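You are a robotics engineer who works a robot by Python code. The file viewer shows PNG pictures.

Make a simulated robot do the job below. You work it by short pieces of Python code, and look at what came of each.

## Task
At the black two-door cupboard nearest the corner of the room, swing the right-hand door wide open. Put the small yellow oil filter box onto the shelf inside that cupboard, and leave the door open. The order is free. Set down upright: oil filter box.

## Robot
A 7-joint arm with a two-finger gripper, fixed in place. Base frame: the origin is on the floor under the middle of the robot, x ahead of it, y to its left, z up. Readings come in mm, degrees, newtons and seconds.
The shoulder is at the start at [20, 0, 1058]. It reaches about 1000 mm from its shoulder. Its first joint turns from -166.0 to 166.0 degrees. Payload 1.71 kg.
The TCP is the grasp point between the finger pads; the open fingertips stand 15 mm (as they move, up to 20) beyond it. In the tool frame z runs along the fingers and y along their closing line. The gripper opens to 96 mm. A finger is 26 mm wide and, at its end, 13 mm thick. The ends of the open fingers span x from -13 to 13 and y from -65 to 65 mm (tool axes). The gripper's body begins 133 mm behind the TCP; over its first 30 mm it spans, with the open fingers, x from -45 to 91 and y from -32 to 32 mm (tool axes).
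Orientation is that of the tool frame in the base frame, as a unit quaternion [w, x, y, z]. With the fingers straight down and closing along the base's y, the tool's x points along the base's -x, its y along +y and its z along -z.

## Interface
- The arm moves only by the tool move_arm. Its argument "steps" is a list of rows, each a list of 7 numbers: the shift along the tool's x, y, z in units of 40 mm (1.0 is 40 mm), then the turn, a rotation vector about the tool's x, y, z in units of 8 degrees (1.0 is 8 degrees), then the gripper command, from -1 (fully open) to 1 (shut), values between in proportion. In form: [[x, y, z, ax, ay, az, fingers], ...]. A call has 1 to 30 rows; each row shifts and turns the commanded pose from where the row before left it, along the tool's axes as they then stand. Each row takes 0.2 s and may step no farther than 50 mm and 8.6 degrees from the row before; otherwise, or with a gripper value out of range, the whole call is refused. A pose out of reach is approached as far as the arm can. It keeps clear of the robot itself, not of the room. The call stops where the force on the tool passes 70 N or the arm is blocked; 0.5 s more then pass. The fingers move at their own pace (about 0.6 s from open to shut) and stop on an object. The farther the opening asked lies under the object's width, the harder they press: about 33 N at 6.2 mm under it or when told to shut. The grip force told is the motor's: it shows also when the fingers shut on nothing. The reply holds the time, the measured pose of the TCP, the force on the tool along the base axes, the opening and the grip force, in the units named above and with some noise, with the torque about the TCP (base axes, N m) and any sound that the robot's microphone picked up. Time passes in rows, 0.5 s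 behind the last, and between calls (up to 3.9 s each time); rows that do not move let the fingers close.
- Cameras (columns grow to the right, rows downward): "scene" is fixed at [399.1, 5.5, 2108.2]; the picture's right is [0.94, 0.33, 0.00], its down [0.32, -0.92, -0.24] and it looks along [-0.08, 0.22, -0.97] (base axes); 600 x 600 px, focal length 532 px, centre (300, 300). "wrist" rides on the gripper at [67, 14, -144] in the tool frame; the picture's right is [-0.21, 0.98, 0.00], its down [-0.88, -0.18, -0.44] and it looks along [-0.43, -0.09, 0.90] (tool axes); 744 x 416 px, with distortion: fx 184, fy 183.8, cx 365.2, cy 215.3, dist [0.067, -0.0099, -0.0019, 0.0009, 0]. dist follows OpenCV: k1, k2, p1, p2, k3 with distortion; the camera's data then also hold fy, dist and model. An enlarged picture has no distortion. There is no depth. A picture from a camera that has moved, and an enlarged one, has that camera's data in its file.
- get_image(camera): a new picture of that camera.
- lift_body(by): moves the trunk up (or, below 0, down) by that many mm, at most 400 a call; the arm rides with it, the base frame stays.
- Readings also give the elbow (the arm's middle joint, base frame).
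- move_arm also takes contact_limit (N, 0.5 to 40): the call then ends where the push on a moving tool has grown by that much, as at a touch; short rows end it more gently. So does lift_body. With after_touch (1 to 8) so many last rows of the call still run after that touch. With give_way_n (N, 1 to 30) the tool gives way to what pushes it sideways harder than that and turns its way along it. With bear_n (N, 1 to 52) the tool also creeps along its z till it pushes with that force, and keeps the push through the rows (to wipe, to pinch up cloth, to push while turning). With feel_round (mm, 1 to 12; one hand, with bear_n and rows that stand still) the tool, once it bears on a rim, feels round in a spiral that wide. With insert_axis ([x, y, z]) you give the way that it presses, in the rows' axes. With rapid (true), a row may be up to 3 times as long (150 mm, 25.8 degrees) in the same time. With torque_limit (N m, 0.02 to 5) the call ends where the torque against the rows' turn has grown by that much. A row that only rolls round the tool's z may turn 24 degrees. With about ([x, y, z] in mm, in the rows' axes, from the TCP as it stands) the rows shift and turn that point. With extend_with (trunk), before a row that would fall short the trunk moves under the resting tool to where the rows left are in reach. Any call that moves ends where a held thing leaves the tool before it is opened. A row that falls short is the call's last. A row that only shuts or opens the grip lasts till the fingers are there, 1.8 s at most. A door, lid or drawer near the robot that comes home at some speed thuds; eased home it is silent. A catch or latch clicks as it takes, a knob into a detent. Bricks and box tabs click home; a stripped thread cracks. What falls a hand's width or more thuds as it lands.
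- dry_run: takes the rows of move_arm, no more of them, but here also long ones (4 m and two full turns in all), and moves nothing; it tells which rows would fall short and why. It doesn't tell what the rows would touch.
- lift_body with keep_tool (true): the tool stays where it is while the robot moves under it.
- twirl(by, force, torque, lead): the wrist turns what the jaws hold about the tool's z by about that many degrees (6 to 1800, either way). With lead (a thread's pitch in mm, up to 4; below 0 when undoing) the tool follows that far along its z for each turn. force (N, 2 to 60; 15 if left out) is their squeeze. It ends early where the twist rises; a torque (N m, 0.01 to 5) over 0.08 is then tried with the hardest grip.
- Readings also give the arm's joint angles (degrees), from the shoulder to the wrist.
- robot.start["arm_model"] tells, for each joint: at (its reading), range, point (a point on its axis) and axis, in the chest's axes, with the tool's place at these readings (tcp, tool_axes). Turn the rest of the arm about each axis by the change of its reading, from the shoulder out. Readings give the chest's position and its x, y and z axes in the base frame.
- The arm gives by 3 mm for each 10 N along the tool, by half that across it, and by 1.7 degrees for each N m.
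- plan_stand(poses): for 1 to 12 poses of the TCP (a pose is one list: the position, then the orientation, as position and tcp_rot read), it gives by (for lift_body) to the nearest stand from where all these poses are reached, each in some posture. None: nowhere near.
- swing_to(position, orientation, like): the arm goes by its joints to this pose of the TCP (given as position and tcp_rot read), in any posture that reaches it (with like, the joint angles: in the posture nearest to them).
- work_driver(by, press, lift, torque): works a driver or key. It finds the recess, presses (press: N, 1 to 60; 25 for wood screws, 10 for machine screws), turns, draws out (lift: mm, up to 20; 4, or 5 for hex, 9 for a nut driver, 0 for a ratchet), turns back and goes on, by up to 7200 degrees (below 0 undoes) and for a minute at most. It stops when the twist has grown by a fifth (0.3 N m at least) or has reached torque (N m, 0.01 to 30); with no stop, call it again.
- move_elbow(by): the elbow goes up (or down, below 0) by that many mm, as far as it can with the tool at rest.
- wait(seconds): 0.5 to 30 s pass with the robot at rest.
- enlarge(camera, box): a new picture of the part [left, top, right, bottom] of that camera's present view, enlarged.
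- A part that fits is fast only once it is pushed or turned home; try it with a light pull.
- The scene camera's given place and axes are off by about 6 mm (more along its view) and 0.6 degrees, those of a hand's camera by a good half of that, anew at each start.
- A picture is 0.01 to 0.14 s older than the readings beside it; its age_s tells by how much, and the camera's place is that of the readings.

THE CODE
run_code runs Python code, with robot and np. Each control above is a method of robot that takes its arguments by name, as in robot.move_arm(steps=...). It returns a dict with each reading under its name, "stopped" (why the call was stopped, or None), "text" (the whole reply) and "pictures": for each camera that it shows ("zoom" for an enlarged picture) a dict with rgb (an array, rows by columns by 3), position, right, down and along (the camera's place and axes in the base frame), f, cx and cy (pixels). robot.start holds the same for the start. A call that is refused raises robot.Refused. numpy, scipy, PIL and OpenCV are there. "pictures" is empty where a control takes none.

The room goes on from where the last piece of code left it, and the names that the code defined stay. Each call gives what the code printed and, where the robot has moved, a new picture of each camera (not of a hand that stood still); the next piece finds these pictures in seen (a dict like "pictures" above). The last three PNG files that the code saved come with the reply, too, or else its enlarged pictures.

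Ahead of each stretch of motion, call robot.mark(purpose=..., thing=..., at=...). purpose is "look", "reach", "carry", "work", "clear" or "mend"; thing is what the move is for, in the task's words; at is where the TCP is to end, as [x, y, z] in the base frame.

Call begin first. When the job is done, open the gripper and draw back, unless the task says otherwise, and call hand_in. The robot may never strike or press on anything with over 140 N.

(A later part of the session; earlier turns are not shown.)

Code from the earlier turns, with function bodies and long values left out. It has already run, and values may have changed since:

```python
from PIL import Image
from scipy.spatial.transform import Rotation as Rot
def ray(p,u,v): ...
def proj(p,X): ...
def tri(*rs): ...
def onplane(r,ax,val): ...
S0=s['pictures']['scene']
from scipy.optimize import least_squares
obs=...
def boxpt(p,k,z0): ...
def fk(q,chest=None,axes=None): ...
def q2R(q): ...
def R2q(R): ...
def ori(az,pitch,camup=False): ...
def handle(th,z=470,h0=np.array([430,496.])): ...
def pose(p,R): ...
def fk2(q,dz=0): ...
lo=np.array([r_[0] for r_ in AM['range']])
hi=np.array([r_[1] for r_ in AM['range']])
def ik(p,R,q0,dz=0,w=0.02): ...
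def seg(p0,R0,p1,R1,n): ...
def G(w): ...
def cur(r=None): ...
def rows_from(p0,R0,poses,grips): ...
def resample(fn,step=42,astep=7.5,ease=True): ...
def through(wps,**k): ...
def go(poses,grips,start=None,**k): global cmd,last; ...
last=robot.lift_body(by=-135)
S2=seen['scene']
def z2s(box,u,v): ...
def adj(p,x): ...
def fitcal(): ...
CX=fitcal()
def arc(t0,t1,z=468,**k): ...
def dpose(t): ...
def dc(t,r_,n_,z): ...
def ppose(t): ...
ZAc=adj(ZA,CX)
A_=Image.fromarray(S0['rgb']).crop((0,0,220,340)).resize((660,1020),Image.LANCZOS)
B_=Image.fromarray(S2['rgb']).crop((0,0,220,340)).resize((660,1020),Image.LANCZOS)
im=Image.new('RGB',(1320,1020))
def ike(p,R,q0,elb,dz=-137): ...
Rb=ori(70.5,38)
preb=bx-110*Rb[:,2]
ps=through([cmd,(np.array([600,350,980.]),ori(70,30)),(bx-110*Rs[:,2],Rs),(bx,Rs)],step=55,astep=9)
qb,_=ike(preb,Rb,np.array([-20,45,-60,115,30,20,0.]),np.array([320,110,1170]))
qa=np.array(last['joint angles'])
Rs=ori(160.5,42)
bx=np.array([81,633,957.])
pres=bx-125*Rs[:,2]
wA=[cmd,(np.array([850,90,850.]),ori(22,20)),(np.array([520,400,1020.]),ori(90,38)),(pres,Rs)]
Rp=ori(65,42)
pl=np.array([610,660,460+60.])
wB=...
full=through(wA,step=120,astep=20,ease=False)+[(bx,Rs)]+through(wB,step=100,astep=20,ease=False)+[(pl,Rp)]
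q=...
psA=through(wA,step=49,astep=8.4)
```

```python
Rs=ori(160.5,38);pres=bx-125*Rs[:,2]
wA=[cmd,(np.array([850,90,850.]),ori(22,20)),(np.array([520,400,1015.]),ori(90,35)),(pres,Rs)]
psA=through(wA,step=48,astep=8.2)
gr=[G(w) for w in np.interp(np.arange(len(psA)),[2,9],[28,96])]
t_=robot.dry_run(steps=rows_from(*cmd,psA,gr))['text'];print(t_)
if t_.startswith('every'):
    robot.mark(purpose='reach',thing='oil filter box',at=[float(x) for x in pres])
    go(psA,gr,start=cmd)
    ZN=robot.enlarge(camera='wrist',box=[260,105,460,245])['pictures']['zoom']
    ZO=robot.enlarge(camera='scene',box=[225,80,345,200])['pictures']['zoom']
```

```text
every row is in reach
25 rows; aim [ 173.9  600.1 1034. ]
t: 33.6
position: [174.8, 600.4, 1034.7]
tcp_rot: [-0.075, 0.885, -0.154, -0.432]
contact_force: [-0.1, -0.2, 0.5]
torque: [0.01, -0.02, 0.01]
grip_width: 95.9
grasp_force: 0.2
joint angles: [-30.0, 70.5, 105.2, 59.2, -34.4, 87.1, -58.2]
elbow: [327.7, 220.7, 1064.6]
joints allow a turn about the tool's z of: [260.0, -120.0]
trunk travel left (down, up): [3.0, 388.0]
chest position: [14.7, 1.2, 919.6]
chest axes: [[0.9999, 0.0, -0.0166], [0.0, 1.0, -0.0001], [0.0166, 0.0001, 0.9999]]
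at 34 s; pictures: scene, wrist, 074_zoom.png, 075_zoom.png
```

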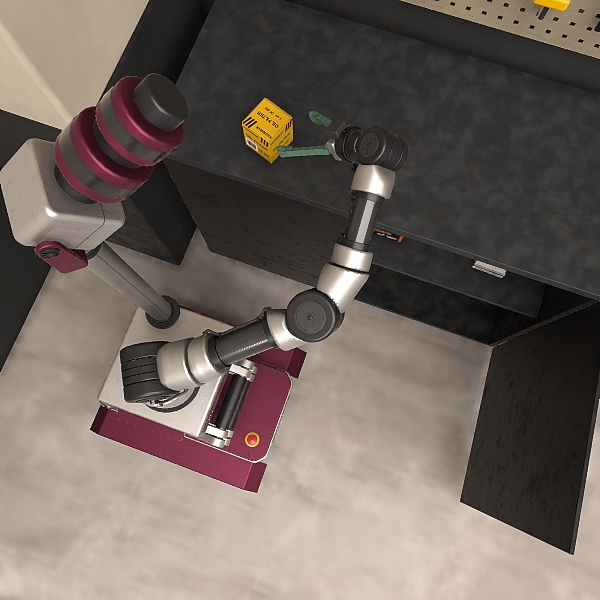

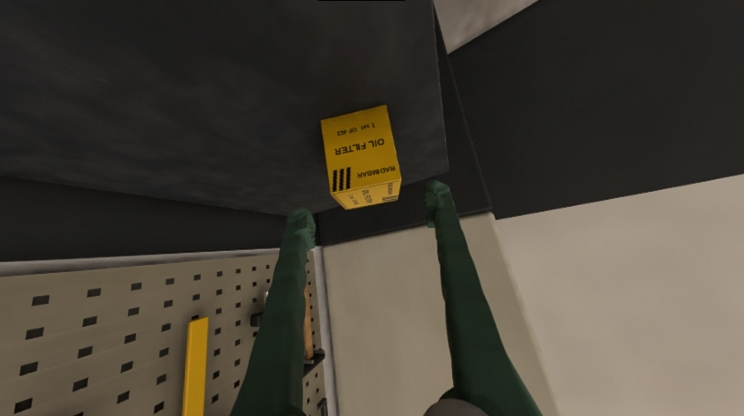

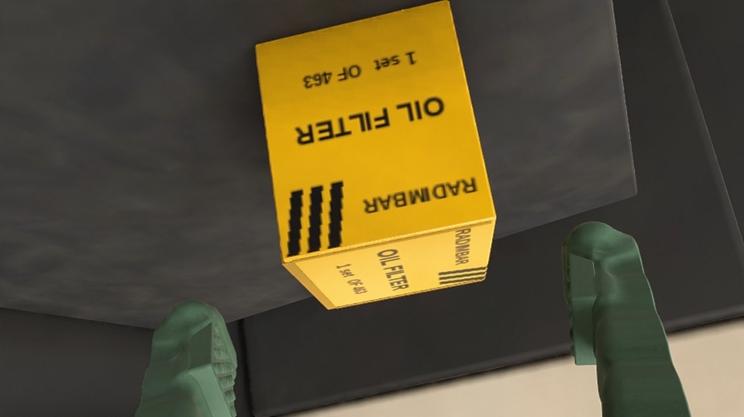

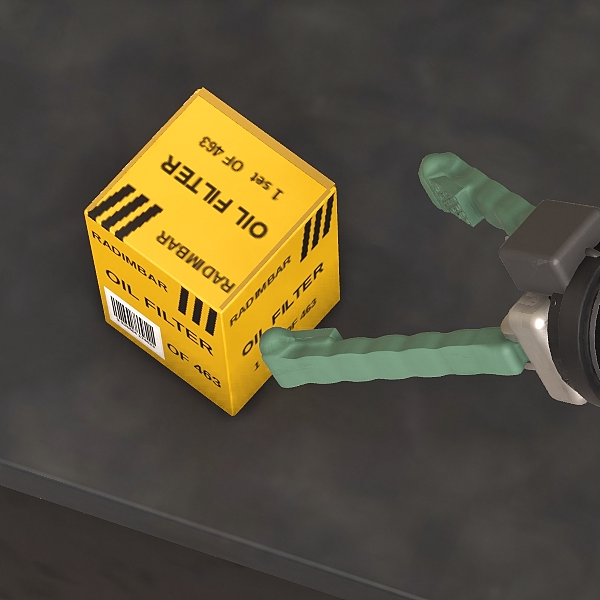

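```python
obsw={(1,1,0):(255,45),(1,-1,0):(448,0),(1,1,1):(282,263),(1,-1,1):(496,217),(-1,1,1):(329,310),(-1,-1,1):(485,281)}
def res(p):
    return np.concatenate([(proj(ZAc,boxpt(p[:6],k,p[6]))[0]+p[7:9]-v) for k,v in obs.items()]+[proj(ZN,boxpt(p[:6],k,p[6]))[0]-v for k,v in obsw.items()]+[p[7:9]/5])
r=least_squares(res,[81,633,-19.5,83,84,100,900,0,0]);print(r.x,r.fun)
BX=r.x
P,R=cur()
print('box centre in tool',R.T@(np.array([BX[0],BX[1],BX[6]+BX[5]/2])-P))
print('pads pred wrist',proj(ZN,[P+R@np.array(l) for l in ([0,-48,0],[0,48,0],[0,0,0])]))
print('pads pred scene',proj(adj(ZO,CX),[P+R@np.array(l) for l in ([0,-48,0],[0,48,0],[0,-56,15],[0,56,15])]))
```

```text
[ 84.6 630.  -19.7  83.3  85.2 100.6 892.3  -5.7 -13.8] [-0.2 -0.7 -2.1  2.7  0.3  0.5 -0.3 -0.9  1.6 -0.8  0.9 -0.2 -1.1  0.8
 -0.9 -0.8  0.7  0.2 -0.4  2.9  0.9 -1.2  0.7 -2.4 -1.1 -2.8]
box centre in tool [ 14.2   2.5 131.5]
pads pred wrist [[217.7 349. ]
 [549.  285.9]
 [378.8 318.3]]
pads pred scene [[442.  199.3]
 [307.  349.2]
 [432.5 183.8]
 [276.1 357.1]]
at 34 s; pictures: none, as the robot has not moved
```

```python
ZP=robot.enlarge(camera='wrist',box=[260,195,370,265])['pictures']['zoom']
ZQ=robot.enlarge(camera='wrist',box=[380,170,490,240])['pictures']['zoom']
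from PIL import ImageDraw
out=Image.new('RGB',(744*2,417*2))
for i,(Z,sg) in enumerate(((ZP,-1),(ZQ,1))):
    im=Image.fromarray((255*(Z['rgb']/255)**0.7).astype('uint8')).resize((1488,834),Image.BICUBIC);d_=ImageDraw.Draw(im)
    pts=proj(Z,[P+R@np.array([x,sg*48,z]) for x,z in ((10,-12),(10,12),(-10,12),(-10,-12),(10,-12))])*2
    d_.line([tuple(p) for p in pts],fill=(255,0,0))
    out.paste(im.crop((250,0,994,834)),(744*i,0))
out.save('pads.png')
```

```text
at 34 s; pictures: pads.png
```

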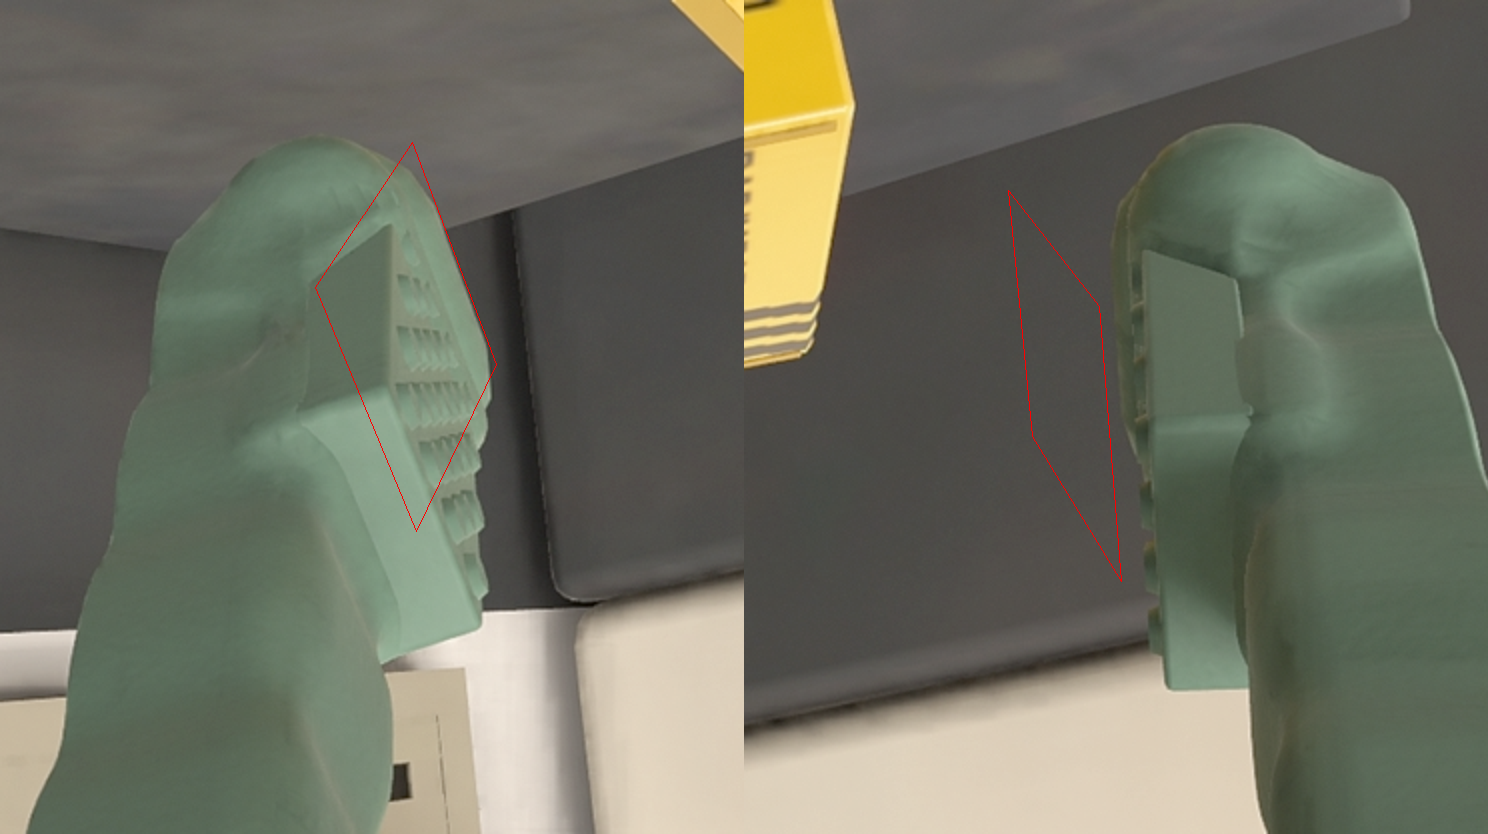

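```python
prs=[((482,625),(1168,688)),((390,385),(1153,420)),((391,224),(1143,251))]
def shifted(Z,dy):
    o=dict(Z);o['position']=np.array(Z['position'])+R[:,1]*dy;return o
def res2(x):
    o=[]
    for i,(l,r_) in enumerate(prs):
        X=x[1+3*i:4+3*i]
        o.append(proj(shifted(ZP,x[0]),P+R@(X*[1,-1,1]))[0]-np.array([(l[0]+250)/2,l[1]/2]))
        o.append(proj(shifted(ZQ,x[0]),P+R@X)[0]-np.array([(r_[0]-744+250)/2,r_[1]/2]))
        o.append([(X[1]-47)/2])
    return np.concatenate(o)
r2=least_squares(res2,[0,-13,48,-14,10,48,-14,10,48,5]);print(r2.x,r2.fun)
ZN0=ZN;ZN=shifted(ZN0,-2.7)
r=least_squares(res,[81,633,-19.5,83,84,100,900,0,0]);print(r.x);BX=r.x;ZN=ZN0
print('box centre in tool',R.T@(np.array([BX[0],BX[1],BX[6]+BX[5]/2])-P))
```

```text
[ -3.4 -11.6  44.3 -23.    5.9  45.1 -20.6   7.6  51.1   1.9] [ 0.3  0.9  0.  -0.9 -1.4  0.3  1.3 -0.1 -1.3 -1.   0.   1.4 -0.6 -1.2
  2. ]
[ 85.4 632.6 -19.7  83.3  85.2 100.6 892.3  -9.9  -9.1]
box centre in tool [ 14.2  -0.1 131.6]
at 34 s; pictures: none, as the robot has not moved
```

```python
Rs=ori(160.3,38);bx=np.array([84.6,632.7,950.])
robot.mark(purpose='reach',thing='oil filter box',at=[float(x) for x in bx])
go(through([cmd,(bx,Rs)],step=20),-1,start=cmd)
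ZR=robot.enlarge(camera='wrist',box=[240,115,490,315])['pictures']['zoom']
ZS=robot.enlarge(camera='scene',box=[225,80,345,200])['pictures']['zoom']
```

```text
9 rows; aim [ 84.6 632.7 950. ]
t: 36.0
position: [91.8, 630.1, 968.7]
tcp_rot: [-0.083, 0.883, -0.153, -0.435]
contact_force: [15.5, -6.4, 39.5]
torque: [-0.06, -0.06, -0.05]
grip_width: 97.1
grasp_force: 1.0
joint angles: [-32.6, 74.7, 101.4, 71.8, -38.4, 72.2, -53.8]
elbow: [327.0, 240.7, 1033.6]
joints allow a turn about the tool's z of: [270.0, -130.0]
trunk travel left (down, up): [3.0, 388.0]
chest position: [16.0, -3.6, 920.0]
chest axes: [[0.9998, 0.0, -0.0177], [0.0, 1.0, 0.0028], [0.0177, -0.0028, 0.9998]]
at 36 s; pictures: scene, wrist, 080_zoom.png, 081_zoom.png
```

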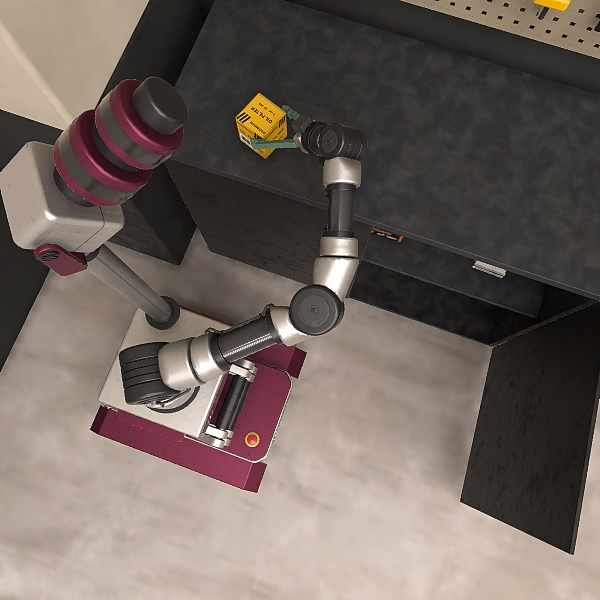

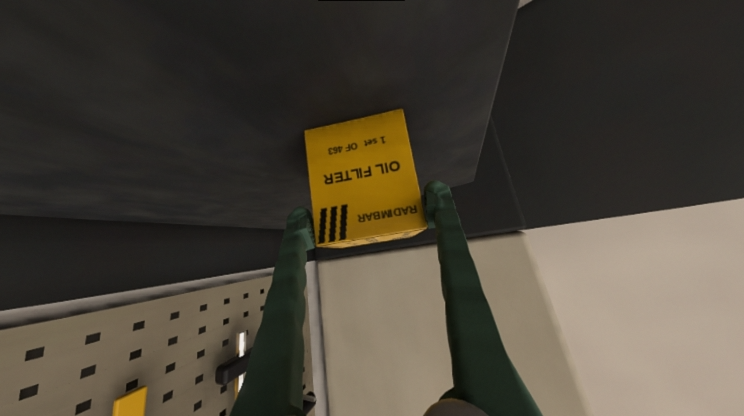

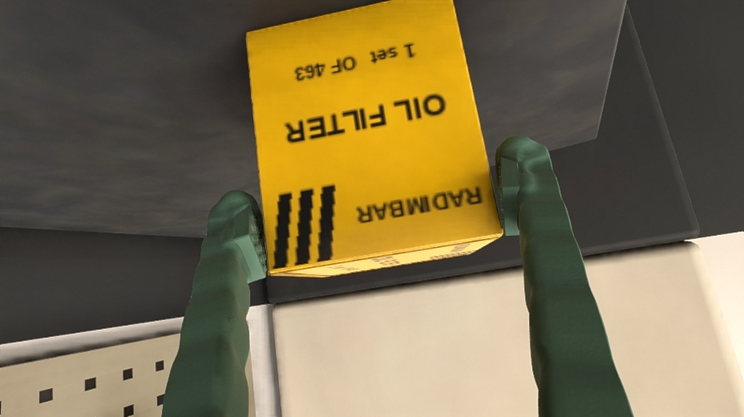

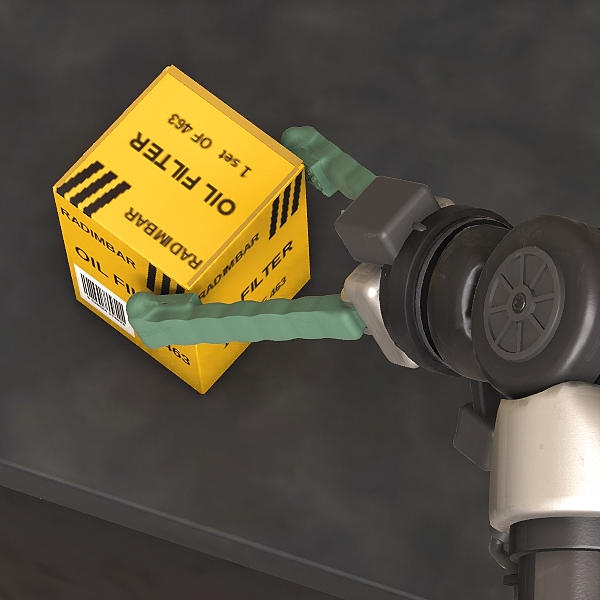

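```python
P,R=cur()
ow={(1,1,0):(246,33),(1,1,1):(269,275),(1,-1,1):(503,234),(-1,1,1):(325,279),(-1,-1,1):(468,254)}
os_={(-1,-1,1):(52,187),(1,-1,1):(188,288),(1,1,1):(305,163),(-1,1,1):(171,64),(-1,-1,0):(76,299),(1,-1,0):(203,394),(1,1,0):(310,276)}
def bpt(x,k):
    return x[:3]+Rot.from_euler('ZYX',x[3:6],degrees=True).as_matrix()@np.array([k[0]*BX[3]/2,k[1]*BX[4]/2,(k[2]-.5)*BX[5]])
Zs=adj(ZS,CX);Zw=shifted(ZR,-2.7)
r=least_squares(lambda x:np.concatenate([proj(Zs,bpt(x,k))[0]+BX[7:9]*5/6-v for k,v in os_.items()]+[proj(Zw,bpt(x,k))[0]-v for k,v in ow.items()]),[70,638,942,-19.7,0,0])
print(r.x,r.fun)
for k in ((1,1,1),(1,-1,1),(1,1,0),(-1,1,1)):print(k,R.T@(bpt(r.x,k)-P))
Rbx=Rot.from_euler('ZYX',r.x[3:6],degrees=True).as_matrix()
for l in ([0,48,0],[11,44,-21],[-11,44,-21],[11,44,-15],[-11,44,-15]):print(l,Rbx.T@(P+R@np.array(l)-r.x[:3]))
robot.enlarge(camera='wrist',box=[260,195,370,265]);robot.enlarge(camera='wrist',box=[370,175,480,245]);robot.enlarge(camera='scene',box=[240,95,310,165]);
```

```text
[ 66.7 639.3 941.6 -20.5   0.1  -0. ] [ 1.3  0.6 -1.2  2.  -0.1  1.6  0.7  0.6  1.2 -0.8 -1.8  0.1  0.6  0.7
  0.   3.7  0.4 -0.7 -2.8  2.5 -1.3 -2.4  2.7 -1. ]
(1, 1, 1) [ -8.5 -42.6 -25.9]
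(1, -1, 1) [ -9.9  42.6 -26.1]
(1, 1, 0) [ 71.2 -41.2  35.3]
(-1, 1, 1) [-59.3 -43.3  40.1]
[0, 48, 0] [ 27.  -47.8  26.4]
[11, 44, -21] [ 50.4 -43.7  30.5]
[-11, 44, -21] [ 37. -44.  48.]
[11, 44, -15] [ 45.6 -43.6  26.9]
[-11, 44, -15] [ 32.2 -44.   44.3]
at 36 s; pictures: 083_zoom.png, 084_zoom.png, 085_zoom.png
```

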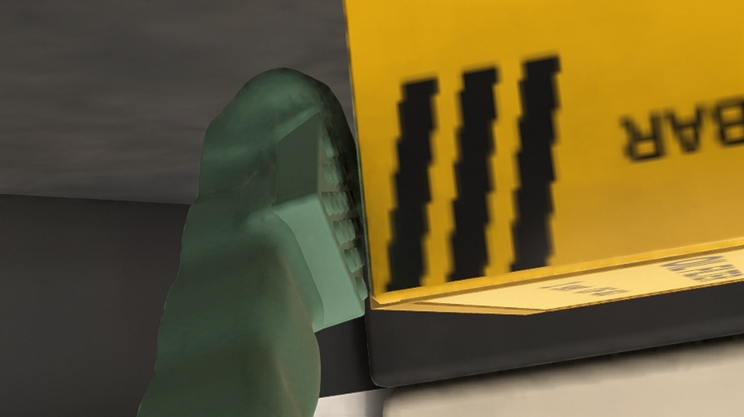

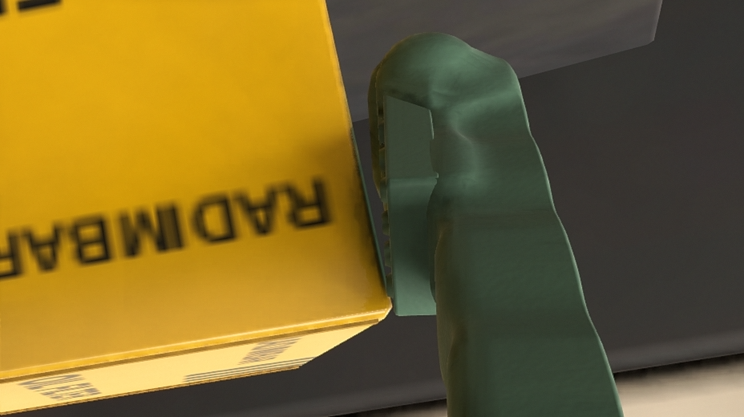

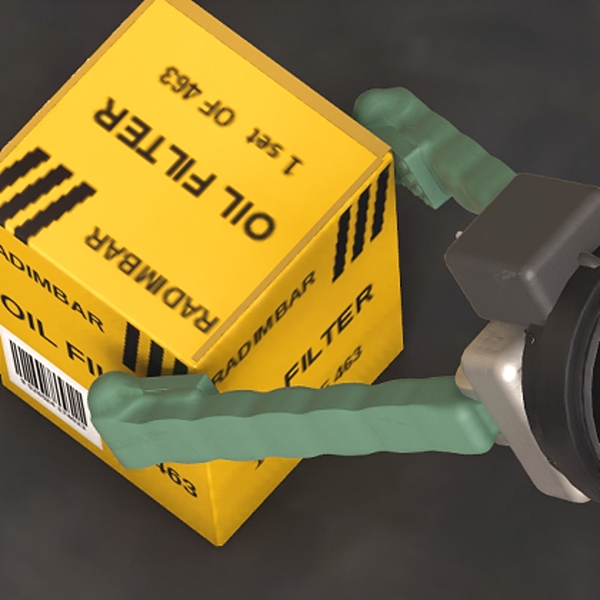

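```python
Z1=robot.enlarge(camera='wrist',box=[260,195,370,265])['pictures']['zoom'];Z3=robot.enlarge(camera='scene',box=[240,95,310,165])['pictures']['zoom']
off=BX[7:9]*(600/70)/6
X,e_=tri(ray(shifted(Z1,-2.7),362,316),ray(adj(Z3,CX),437-off[0],208-off[1]));print('pad rear top corner',R.T@(X-P),e_)
print(proj(adj(Z3,CX),[P+R@np.array(l) for l in ([0,-56,15],[0,56,15],[-8,-40,-35],[8,-40,-35])])+off)
robot.mark(purpose='mend',thing='oil filter box',at=[float(x) for x in P-10*Rs[:,2]])
Pn=P.copy()
ps=[(cmd[0]+(Pn-cmd[0])*t,Rs) for t in (0.3,0.65,1)]+[(Pn-d_*Rs[:,2],Rs) for d_ in (3,6,10)]
go(ps,-1,start=cmd)
ZR=robot.enlarge(camera='wrist',box=[240,95,490,295])['pictures']['zoom']
ZS=robot.enlarge(camera='scene',box=[225,80,325,180])['pictures']['zoom']
```

```text
pad rear top corner [  2.1 -36.1 -43.9] [0.1, 0.1]
[[354.8 128.2]
 [ 97.9 408.2]
 [408.5 165.3]
 [437.1 210.8]]
6 rows; aim [ 99.2 627.4 974.9]
t: 37.5
position: [99.4, 627.7, 974.5]
tcp_rot: [-0.075, 0.886, -0.154, -0.432]
contact_force: [-1.0, -0.2, -1.8]
torque: [0.03, -0.01, 0.03]
grip_width: 96.6
grasp_force: 0.2
joint angles: [-32.7, 73.9, 101.3, 70.0, -37.3, 74.5, -54.5]
elbow: [318.3, 239.0, 1037.3]
joints allow a turn about the tool's z of: [270.0, -130.0]
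trunk travel left (down, up): [3.0, 388.0]
chest position: [14.8, 0.3, 918.7]
chest axes: [[0.9999, 0.0, -0.0166], [0.0, 1.0, -0.0002], [0.0166, 0.0002, 0.9999]]
at 38 s; pictures: scene, wrist, 087_zoom.png, 089_zoom.png, 090_zoom.png
```

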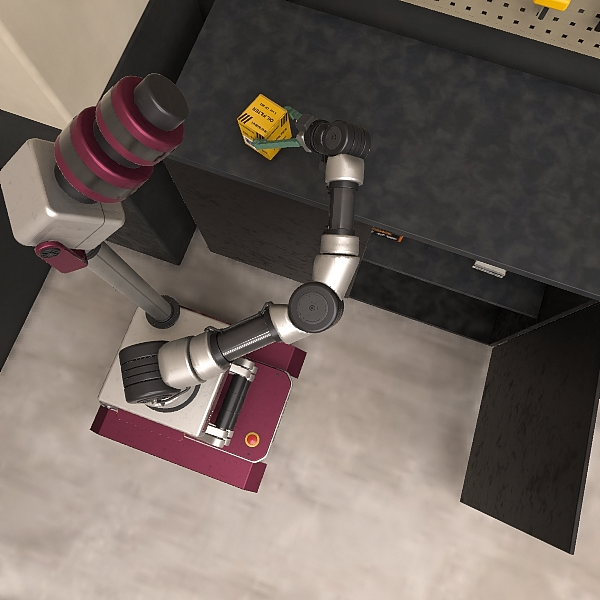

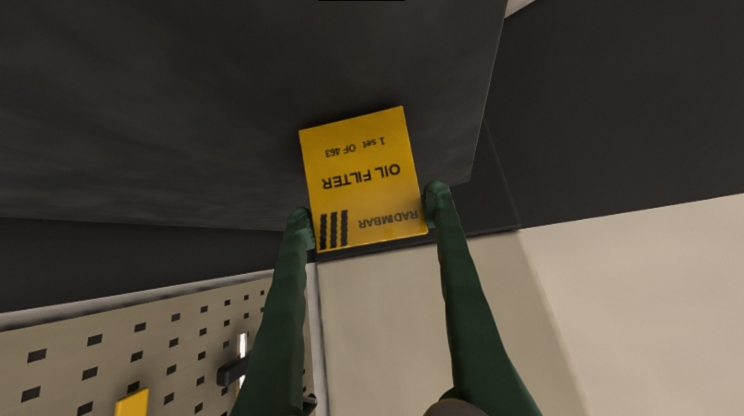

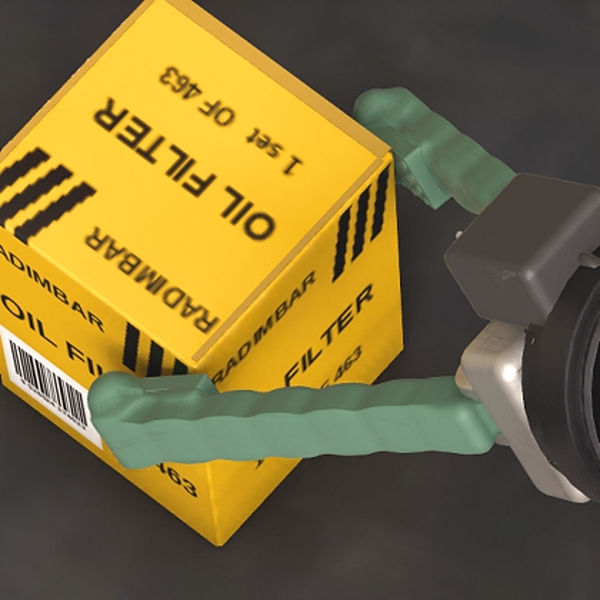

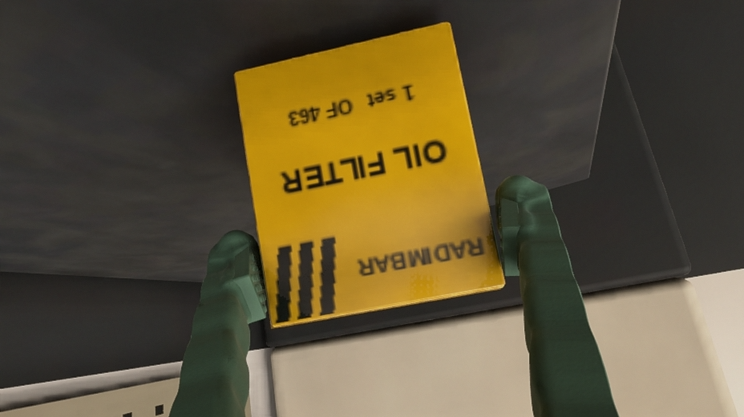

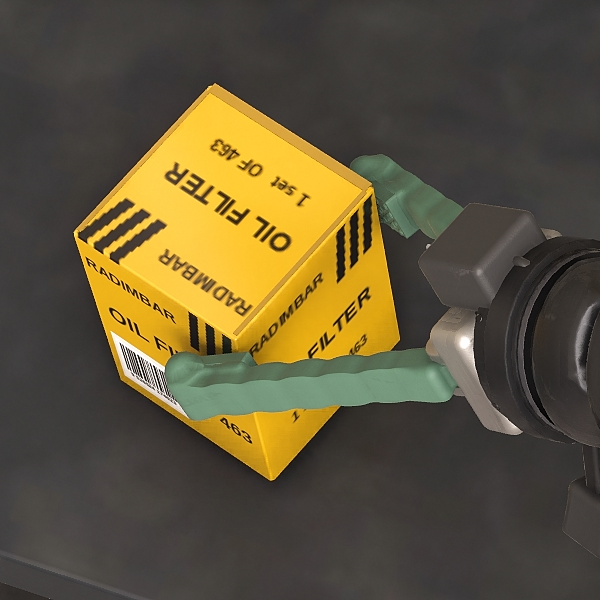

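```python
def fitbox(Zw,ow,Zs,os_,k_=1,x0=(70,638,942,-19.7,0,0)):
    global P,R
    P,R=cur();Zs=adj(Zs,CX);Zw=shifted(Zw,-2.7)
    r=least_squares(lambda x:np.concatenate([proj(Zs,bpt(x,k))[0]+BX[7:9]*k_-v for k,v in os_.items()]+[proj(Zw,bpt(x,k))[0]-v for k,v in ow.items()]),x0)
    print(r.x,np.abs(r.fun).max())
    for k in ((1,1,1),(1,-1,1)):print(k,R.T@(bpt(r.x,k)-P))
    return r.x
fitbox(ZR,{(1,1,0):(234,73),(1,-1,0):(450,22),(1,1,1):(272,328),(1,-1,1):(506,287)},ZS,{(-1,-1,1):(73,233),(1,-1,1):(238,338),(1,1,1):(373,186),(-1,1,1):(213,83),(-1,-1,0):(122,379),(1,-1,0):(273,481),(1,1,0):(399,340)})
for i in range(2):
    w_=robot.wait(seconds=3);print(w_['t'],w_['contact_force'],w_['torque'],w_['grip_width'],w_['grasp_force'])
last=w_
ZR=robot.enlarge(camera='wrist',box=[240,95,490,295])['pictures']['zoom']
```

```text
[ 76.5 636.3 946.8 -19.2  -6.3  -0.3] 2.8466191293562133
(1, 1, 1) [-14.2 -43.6 -25.1]
(1, -1, 1) [-14.1  41.6 -25.9]
40.5 [-1.0, 0.0, -1.1] [0.02, -0.04, -0.01] 96.6 0.6
43.5 [0.1, 0.3, -0.5] [0.05, -0.02, 0.0] 96.6 0.3
at 44 s; pictures: scene, wrist, 094_zoom.png
```

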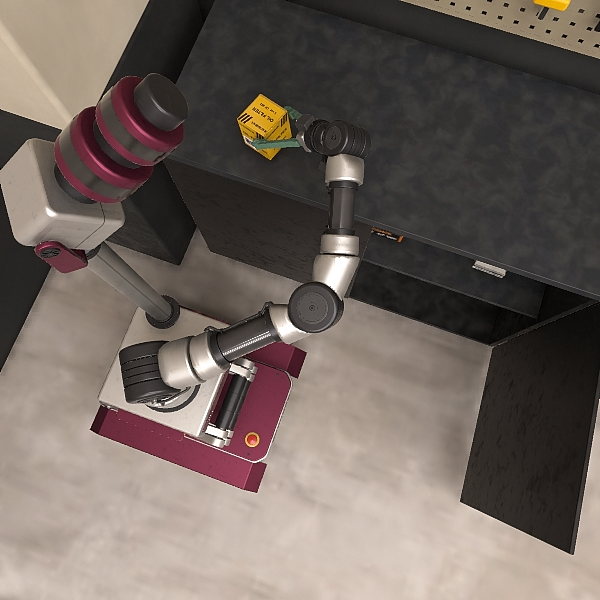

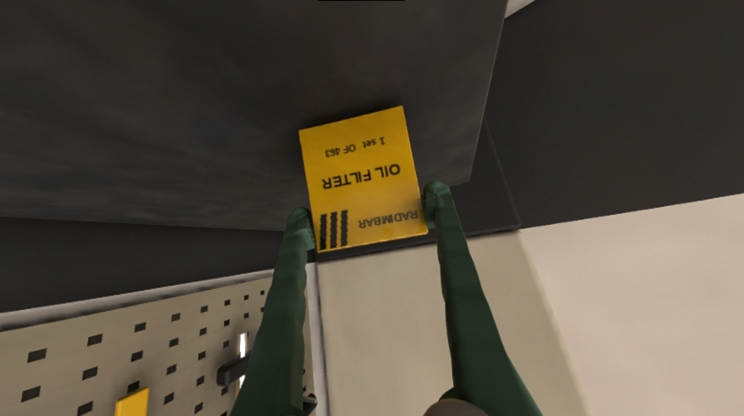

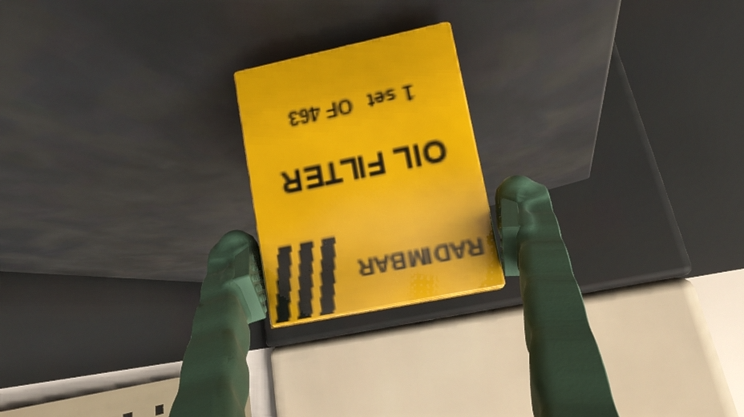

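```python
fw=np.array([np.cos(np.radians(160.3)),np.sin(np.radians(160.3)),0]);up=np.array([0,0,1.])
c0=cmd[0].copy()
ps=[(c0-b_*fw-d_*up,Rs) for b_,d_ in ((3.5,4.5),(7,9),(8.2,13),(9.4,17),(10.6,21),(12,25))]
robot.mark(purpose='mend',thing='oil filter box',at=[float(x) for x in ps[-1][0]])
go(ps,-1,start=cmd,contact_limit=25)
ZR=robot.enlarge(camera='wrist',box=[240,115,490,315])['pictures']['zoom']
ZS=robot.enlarge(camera='scene',box=[225,80,325,180])['pictures']['zoom']
```

```text
6 rows; aim [110.5 623.4 949.9]
t: 45.1
position: [109.4, 624.1, 949.2]
tcp_rot: [-0.074, 0.886, -0.154, -0.432]
contact_force: [0.5, -0.1, -0.1]
torque: [-0.01, 0.03, -0.01]
grip_width: 95.9
grasp_force: 0.1
joint angles: [-30.9, 75.7, 100.2, 72.1, -37.7, 73.3, -55.9]
elbow: [334.9, 233.3, 1025.8]
joints allow a turn about the tool's z of: [270.0, -130.0]
trunk travel left (down, up): [3.0, 388.0]
chest position: [14.9, 0.2, 918.7]
chest axes: [[0.9999, 0.0, -0.0168], [0.0, 1.0, 0.0], [0.0168, 0.0, 0.9999]]
at 45 s; pictures: scene, wrist, 097_zoom.png, 098_zoom.png
```

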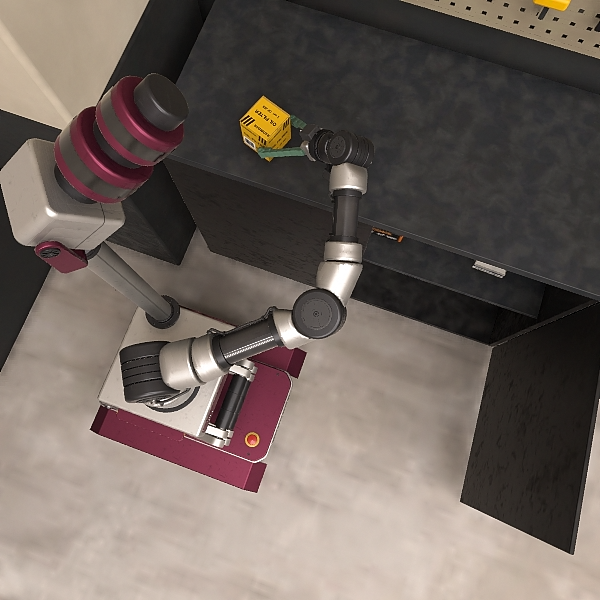

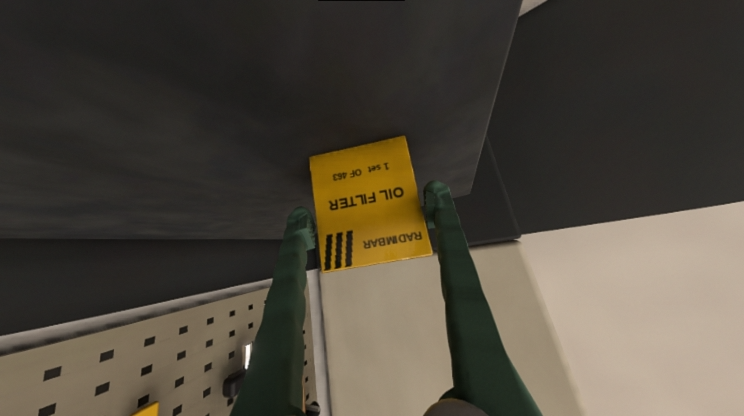

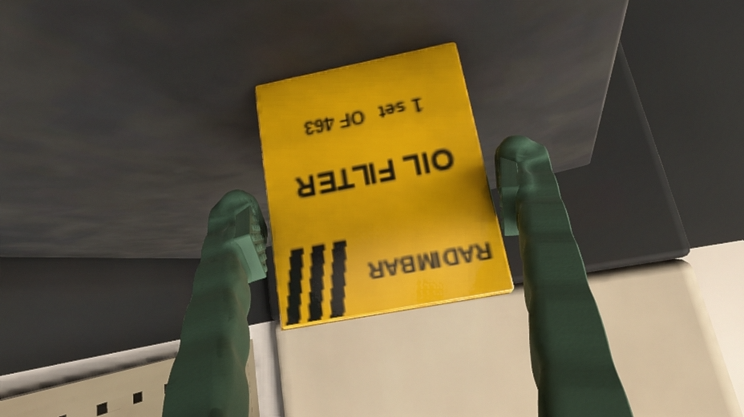

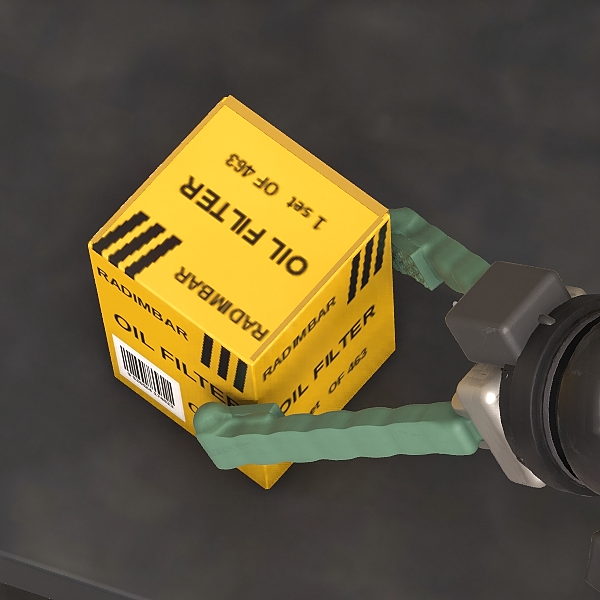

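```python
B=fitbox(ZR,{(1,1,0):(255,86),(1,-1,0):(455,42),(1,1,1):(281,330),(1,-1,1):(514,290)},ZS,{(-1,-1,1):(88,245),(1,-1,1):(252,364),(1,1,1):(389,211),(-1,1,1):(228,95),(-1,-1,0):(115,376),(1,-1,0):(267,490),(1,1,0):(396,346)})
Rbx=Rot.from_euler('z',B[3],degrees=True).as_matrix()
gx,gz=np.meshgrid(np.linspace(-BX[3]/2,BX[3]/2,84),np.linspace(-BX[5]/2,BX[5]/2,101))
def deepest(p,R_,B=B):
    pts=B[:3]+np.stack([gx.ravel(),0*gx.ravel(),gz.ravel()],1)@Rbx.T
    t=(pts-p)@R_;m=np.abs(t[:,0])<=12
    return round(float(t[m,2].min()),1) if m.any() else None
az=180+B[3];fw=np.array([np.cos(np.radians(az)),np.sin(np.radians(az)),0]);top=B[:3]+[0,0,BX[5]/2]
Rg=ori(az,52);gp=top+15.5*fw-3*up
print('now',deepest(*cur()),(cur()[0]-top)@fw,(cur()[0]-top)@Rg[:,1])
wps=[cmd,(top-39*fw-20*up,ori(az,41)),(top-30*fw+5*up,ori(az,47)),(top-5*fw+11*up,Rg),(top+11*fw+7*up,Rg),(gp,Rg)]
psG=through(wps,step=14,astep=5)
print(gp,len(psG),[deepest(*p) for p in psG])
Rp=ori(62,52)
for xy in ((590,625),(600,630),(590,640)):
    pl=np.array([xy[0],xy[1],460+97.])+15.5*np.array([np.cos(np.radians(62)),np.sin(np.radians(62)),0])
    wB=[cmd,(gp,Rg),(gp+[15,-12,50],Rg),(np.array([290,430,1030.]),ori(110,52)),(np.array([480,400,800.]),ori(70,52)),(np.array([540,460,620.]),Rp),(pl+[0,0,20],Rp),(pl,Rp)]
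    full=through(wB,step=100,astep=20,ease=False)
    print(xy,robot.dry_run(steps=rows_from(*cmd,full,-1))['text'])
    for elb in ([250,250,1200],[400,200,900]):
        q,e_=ike(pl+[0,0,20],Rp,np.array([-40,85,10,40,-10,20,-10.]),np.array(elb));pts=fk2(q,-137)[2];print(q,e_,pts[3],pts[5])
```

```text
[ 78.7 635.  941.9 -19.6  -0.2  -0.1] 2.389312712981507
(1, 1, 1) [-28.5 -42.6 -33.6]
(1, -1, 1) [-28.4  42.6 -33.7]
now -20.7 -32.55573396507107 0.012581845895579577
[ 64.1 640.2 989.2] 10 [-17.2, -14.4, -13.2, -7.2, -2.5, 2.8, 5.0, 1.4, -7.4, -12.8]
(590, 625) every row is in reach
[-47.   79.9  -4.2  46.   38.2  20.3 -46.8] 0.050952509355574264 [312.2 293.3 948.8] [522.9 499.  779.5]
[-26.8  91.   61.5  45.9 -80.   31.4  13.8] 0.005244913708636597 [377.8 212.3 889.3] [522.9 499.  779.4]
(600, 630) every row is in reach
[-46.6  82.4  -4.5  39.9  34.   23.3 -42.1] 0.06585164021860894 [314.8 292.  930.7] [532.9 504.  779.5]
[-28.9  92.1  61.6  39.9 -74.3  32.3   7.1] 0.01072601257403446 [369.1 224.5 881.5] [532.9 504.  779.4]
(590, 640) every row is in reach
[-47.4  82.5  -3.4  39.8  30.6  22.6 -39. ] 0.06592453692302719 [310.2 296.4 930.4] [522.9 514.  779.5]
[-29.9  92.6  63.1  39.8 -77.2  33.    9.2] 0.012783197443407867 [364.8 230.4 879.1] [522.9 514.  779.4]
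at 45 s; pictures: scene, wrist
```

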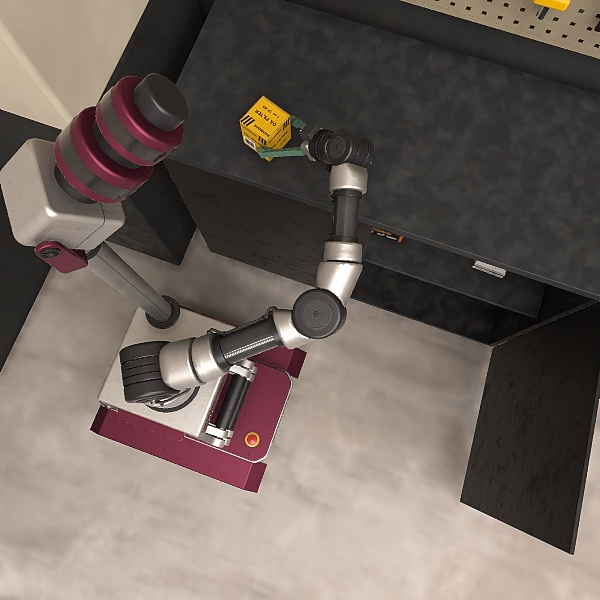

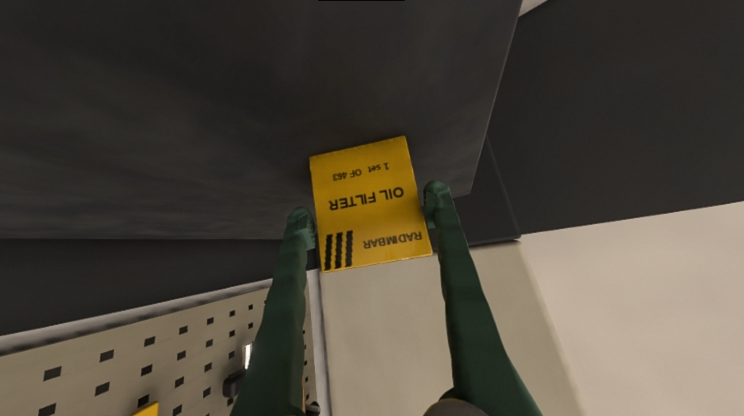

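```python
Rg=ori(az,48);gp=top+15.5*fw-2.3*up
wps=[cmd,(top-39*fw-20*up,ori(az,40)),(top-30*fw+5*up,ori(az,44)),(top-5*fw+11*up,Rg),(top+11*fw+7*up,Rg),(gp,Rg)]
psG=through(wps,step=12,astep=5);print([deepest(*p) for p in psG])
robot.mark(purpose='reach',thing='oil filter box',at=[float(x) for x in gp])
go(psG,-1,start=cmd)
print(deepest(*cur()))
ZR=robot.enlarge(camera='wrist',box=[220,30,510,280])['pictures']['zoom']
ZS=robot.enlarge(camera='scene',box=[225,80,325,180])['pictures']['zoom']
```

```text
[-17.0, -14.2, -13.4, -9.1, -5.3, -0.0, 3.5, 3.8, -0.2, -8.1, -13.8]
11 rows; aim [ 64.1 640.2 989.9]
t: 47.8
position: [62.3, 641.2, 990.1]
tcp_rot: [-0.062, 0.92, -0.161, -0.351]
contact_force: [0.3, -0.3, 0.5]
torque: [0.02, 0.03, 0.0]
grip_width: 95.9
grasp_force: 0.0
joint angles: [-40.3, 67.2, 97.9, 64.9, -41.1, 79.0, -49.5]
elbow: [278.1, 266.0, 1079.9]
joints allow a turn about the tool's z of: [260.0, -130.0]
trunk travel left (down, up): [3.0, 388.0]
chest position: [14.7, 0.1, 918.7]
chest axes: [[0.9999, 0.0, -0.0165], [0.0, 1.0, 0.0001], [0.0165, -0.0001, 0.9999]]
-12.9
at 48 s; pictures: scene, wrist, 105_zoom.png, 106_zoom.png
```

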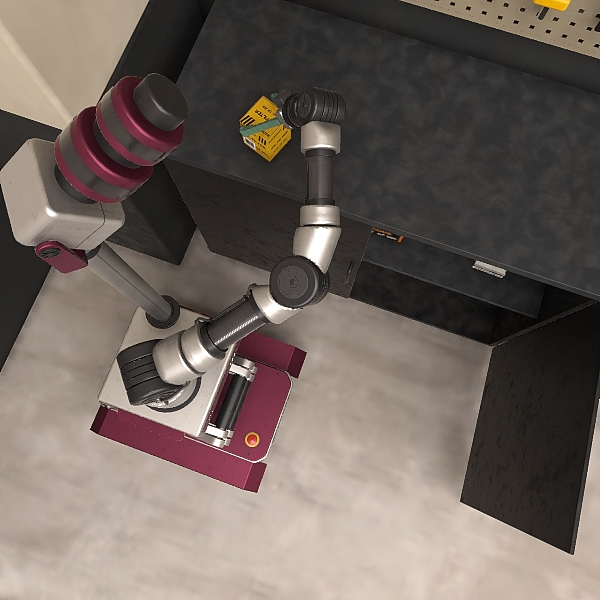

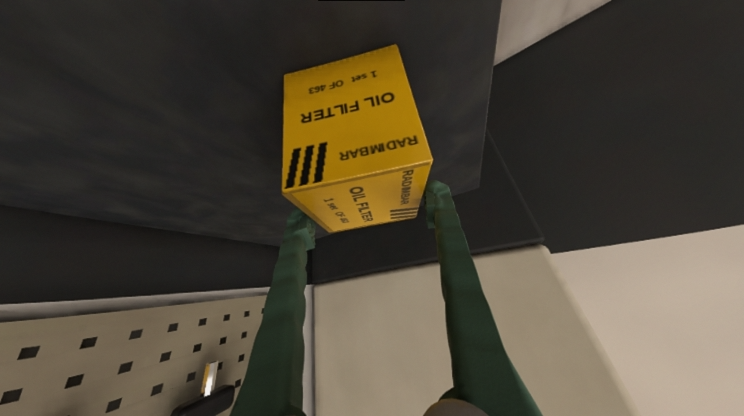

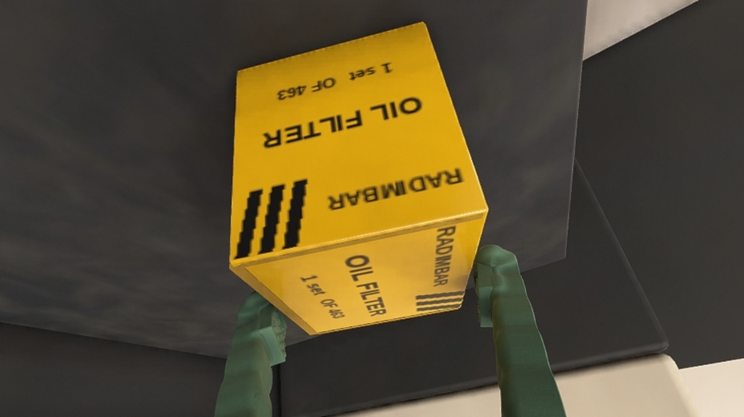

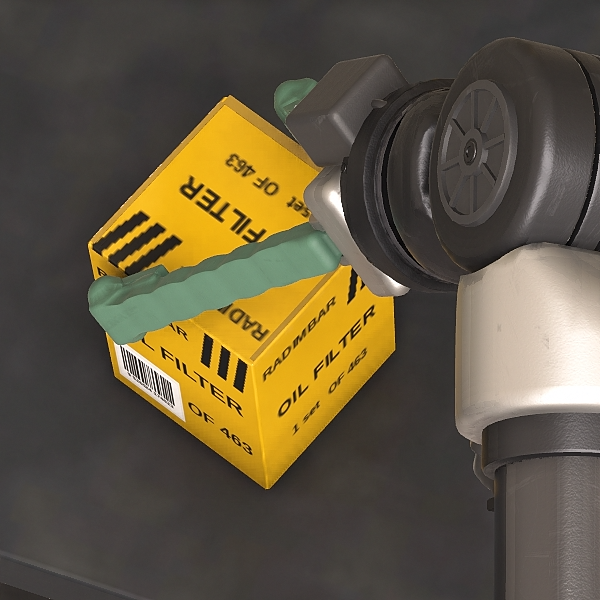

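```python
GB=G(82)
go([cmd],GB,start=cmd)
Pg,Rgm=cur()
if 85<last['grip_width']<95 and last['grasp_force']>20:
    robot.mark(purpose='carry',thing='oil filter box',at=[598,642,558])
    go([(gp+np.array(d_),Rg) for d_ in ((0,0,3),(0,0,9),(2,-2,17),(4,-4,22))],GB,start=cmd)
ZR=robot.enlarge(camera='wrist',box=[220,30,510,280])['pictures']['zoom']
ZS=robot.enlarge(camera='scene',box=[225,80,325,180])['pictures']['zoom']
```

```text
1 rows; aim [ 64.1 640.2 989.9]
t: 48.3
position: [62.6, 641.1, 990.0]
tcp_rot: [-0.062, 0.92, -0.16, -0.352]
contact_force: [0.2, 0.2, 0.2]
mean force: [-0.43, -0.28, 0.16]
torque: [0.05, 0.01, 0.01]
grip_width: 90.8
grasp_force: 24.8
joint angles: [-40.2, 67.3, 97.9, 65.0, -41.1, 78.9, -49.5]
elbow: [278.1, 266.0, 1079.9]
joints allow a turn about the tool's z of: [260.0, -130.0]
trunk travel left (down, up): [3.0, 388.0]
chest position: [14.7, 0.2, 918.7]
chest axes: [[0.9999, 0.0, -0.0165], [0.0, 1.0, -0.0001], [0.0165, 0.0001, 0.9999]]
4 rows; aim [  68.1  636.2 1011.9]
t: 49.7
position: [67.0, 636.1, 1012.4]
tcp_rot: [-0.062, 0.919, -0.16, -0.354]
contact_force: [-0.1, -0.2, -2.7]
torque: [0.02, 0.04, -0.01]
grip_width: 90.8
grasp_force: 32.5
joint angles: [-40.5, 65.5, 98.4, 62.6, -39.7, 81.1, -49.8]
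elbow: [271.0, 266.9, 1092.5]
joints allow a turn about the tool's z of: [260.0, -130.0]
trunk travel left (down, up): [3.0, 388.0]
chest position: [14.7, 0.4, 918.7]
chest axes: [[0.9999, 0.0, -0.0166], [0.0, 1.0, -0.0003], [0.0166, 0.0003, 0.9999]]
at 50 s; pictures: scene, wrist, 110_zoom.png, 111_zoom.png
```

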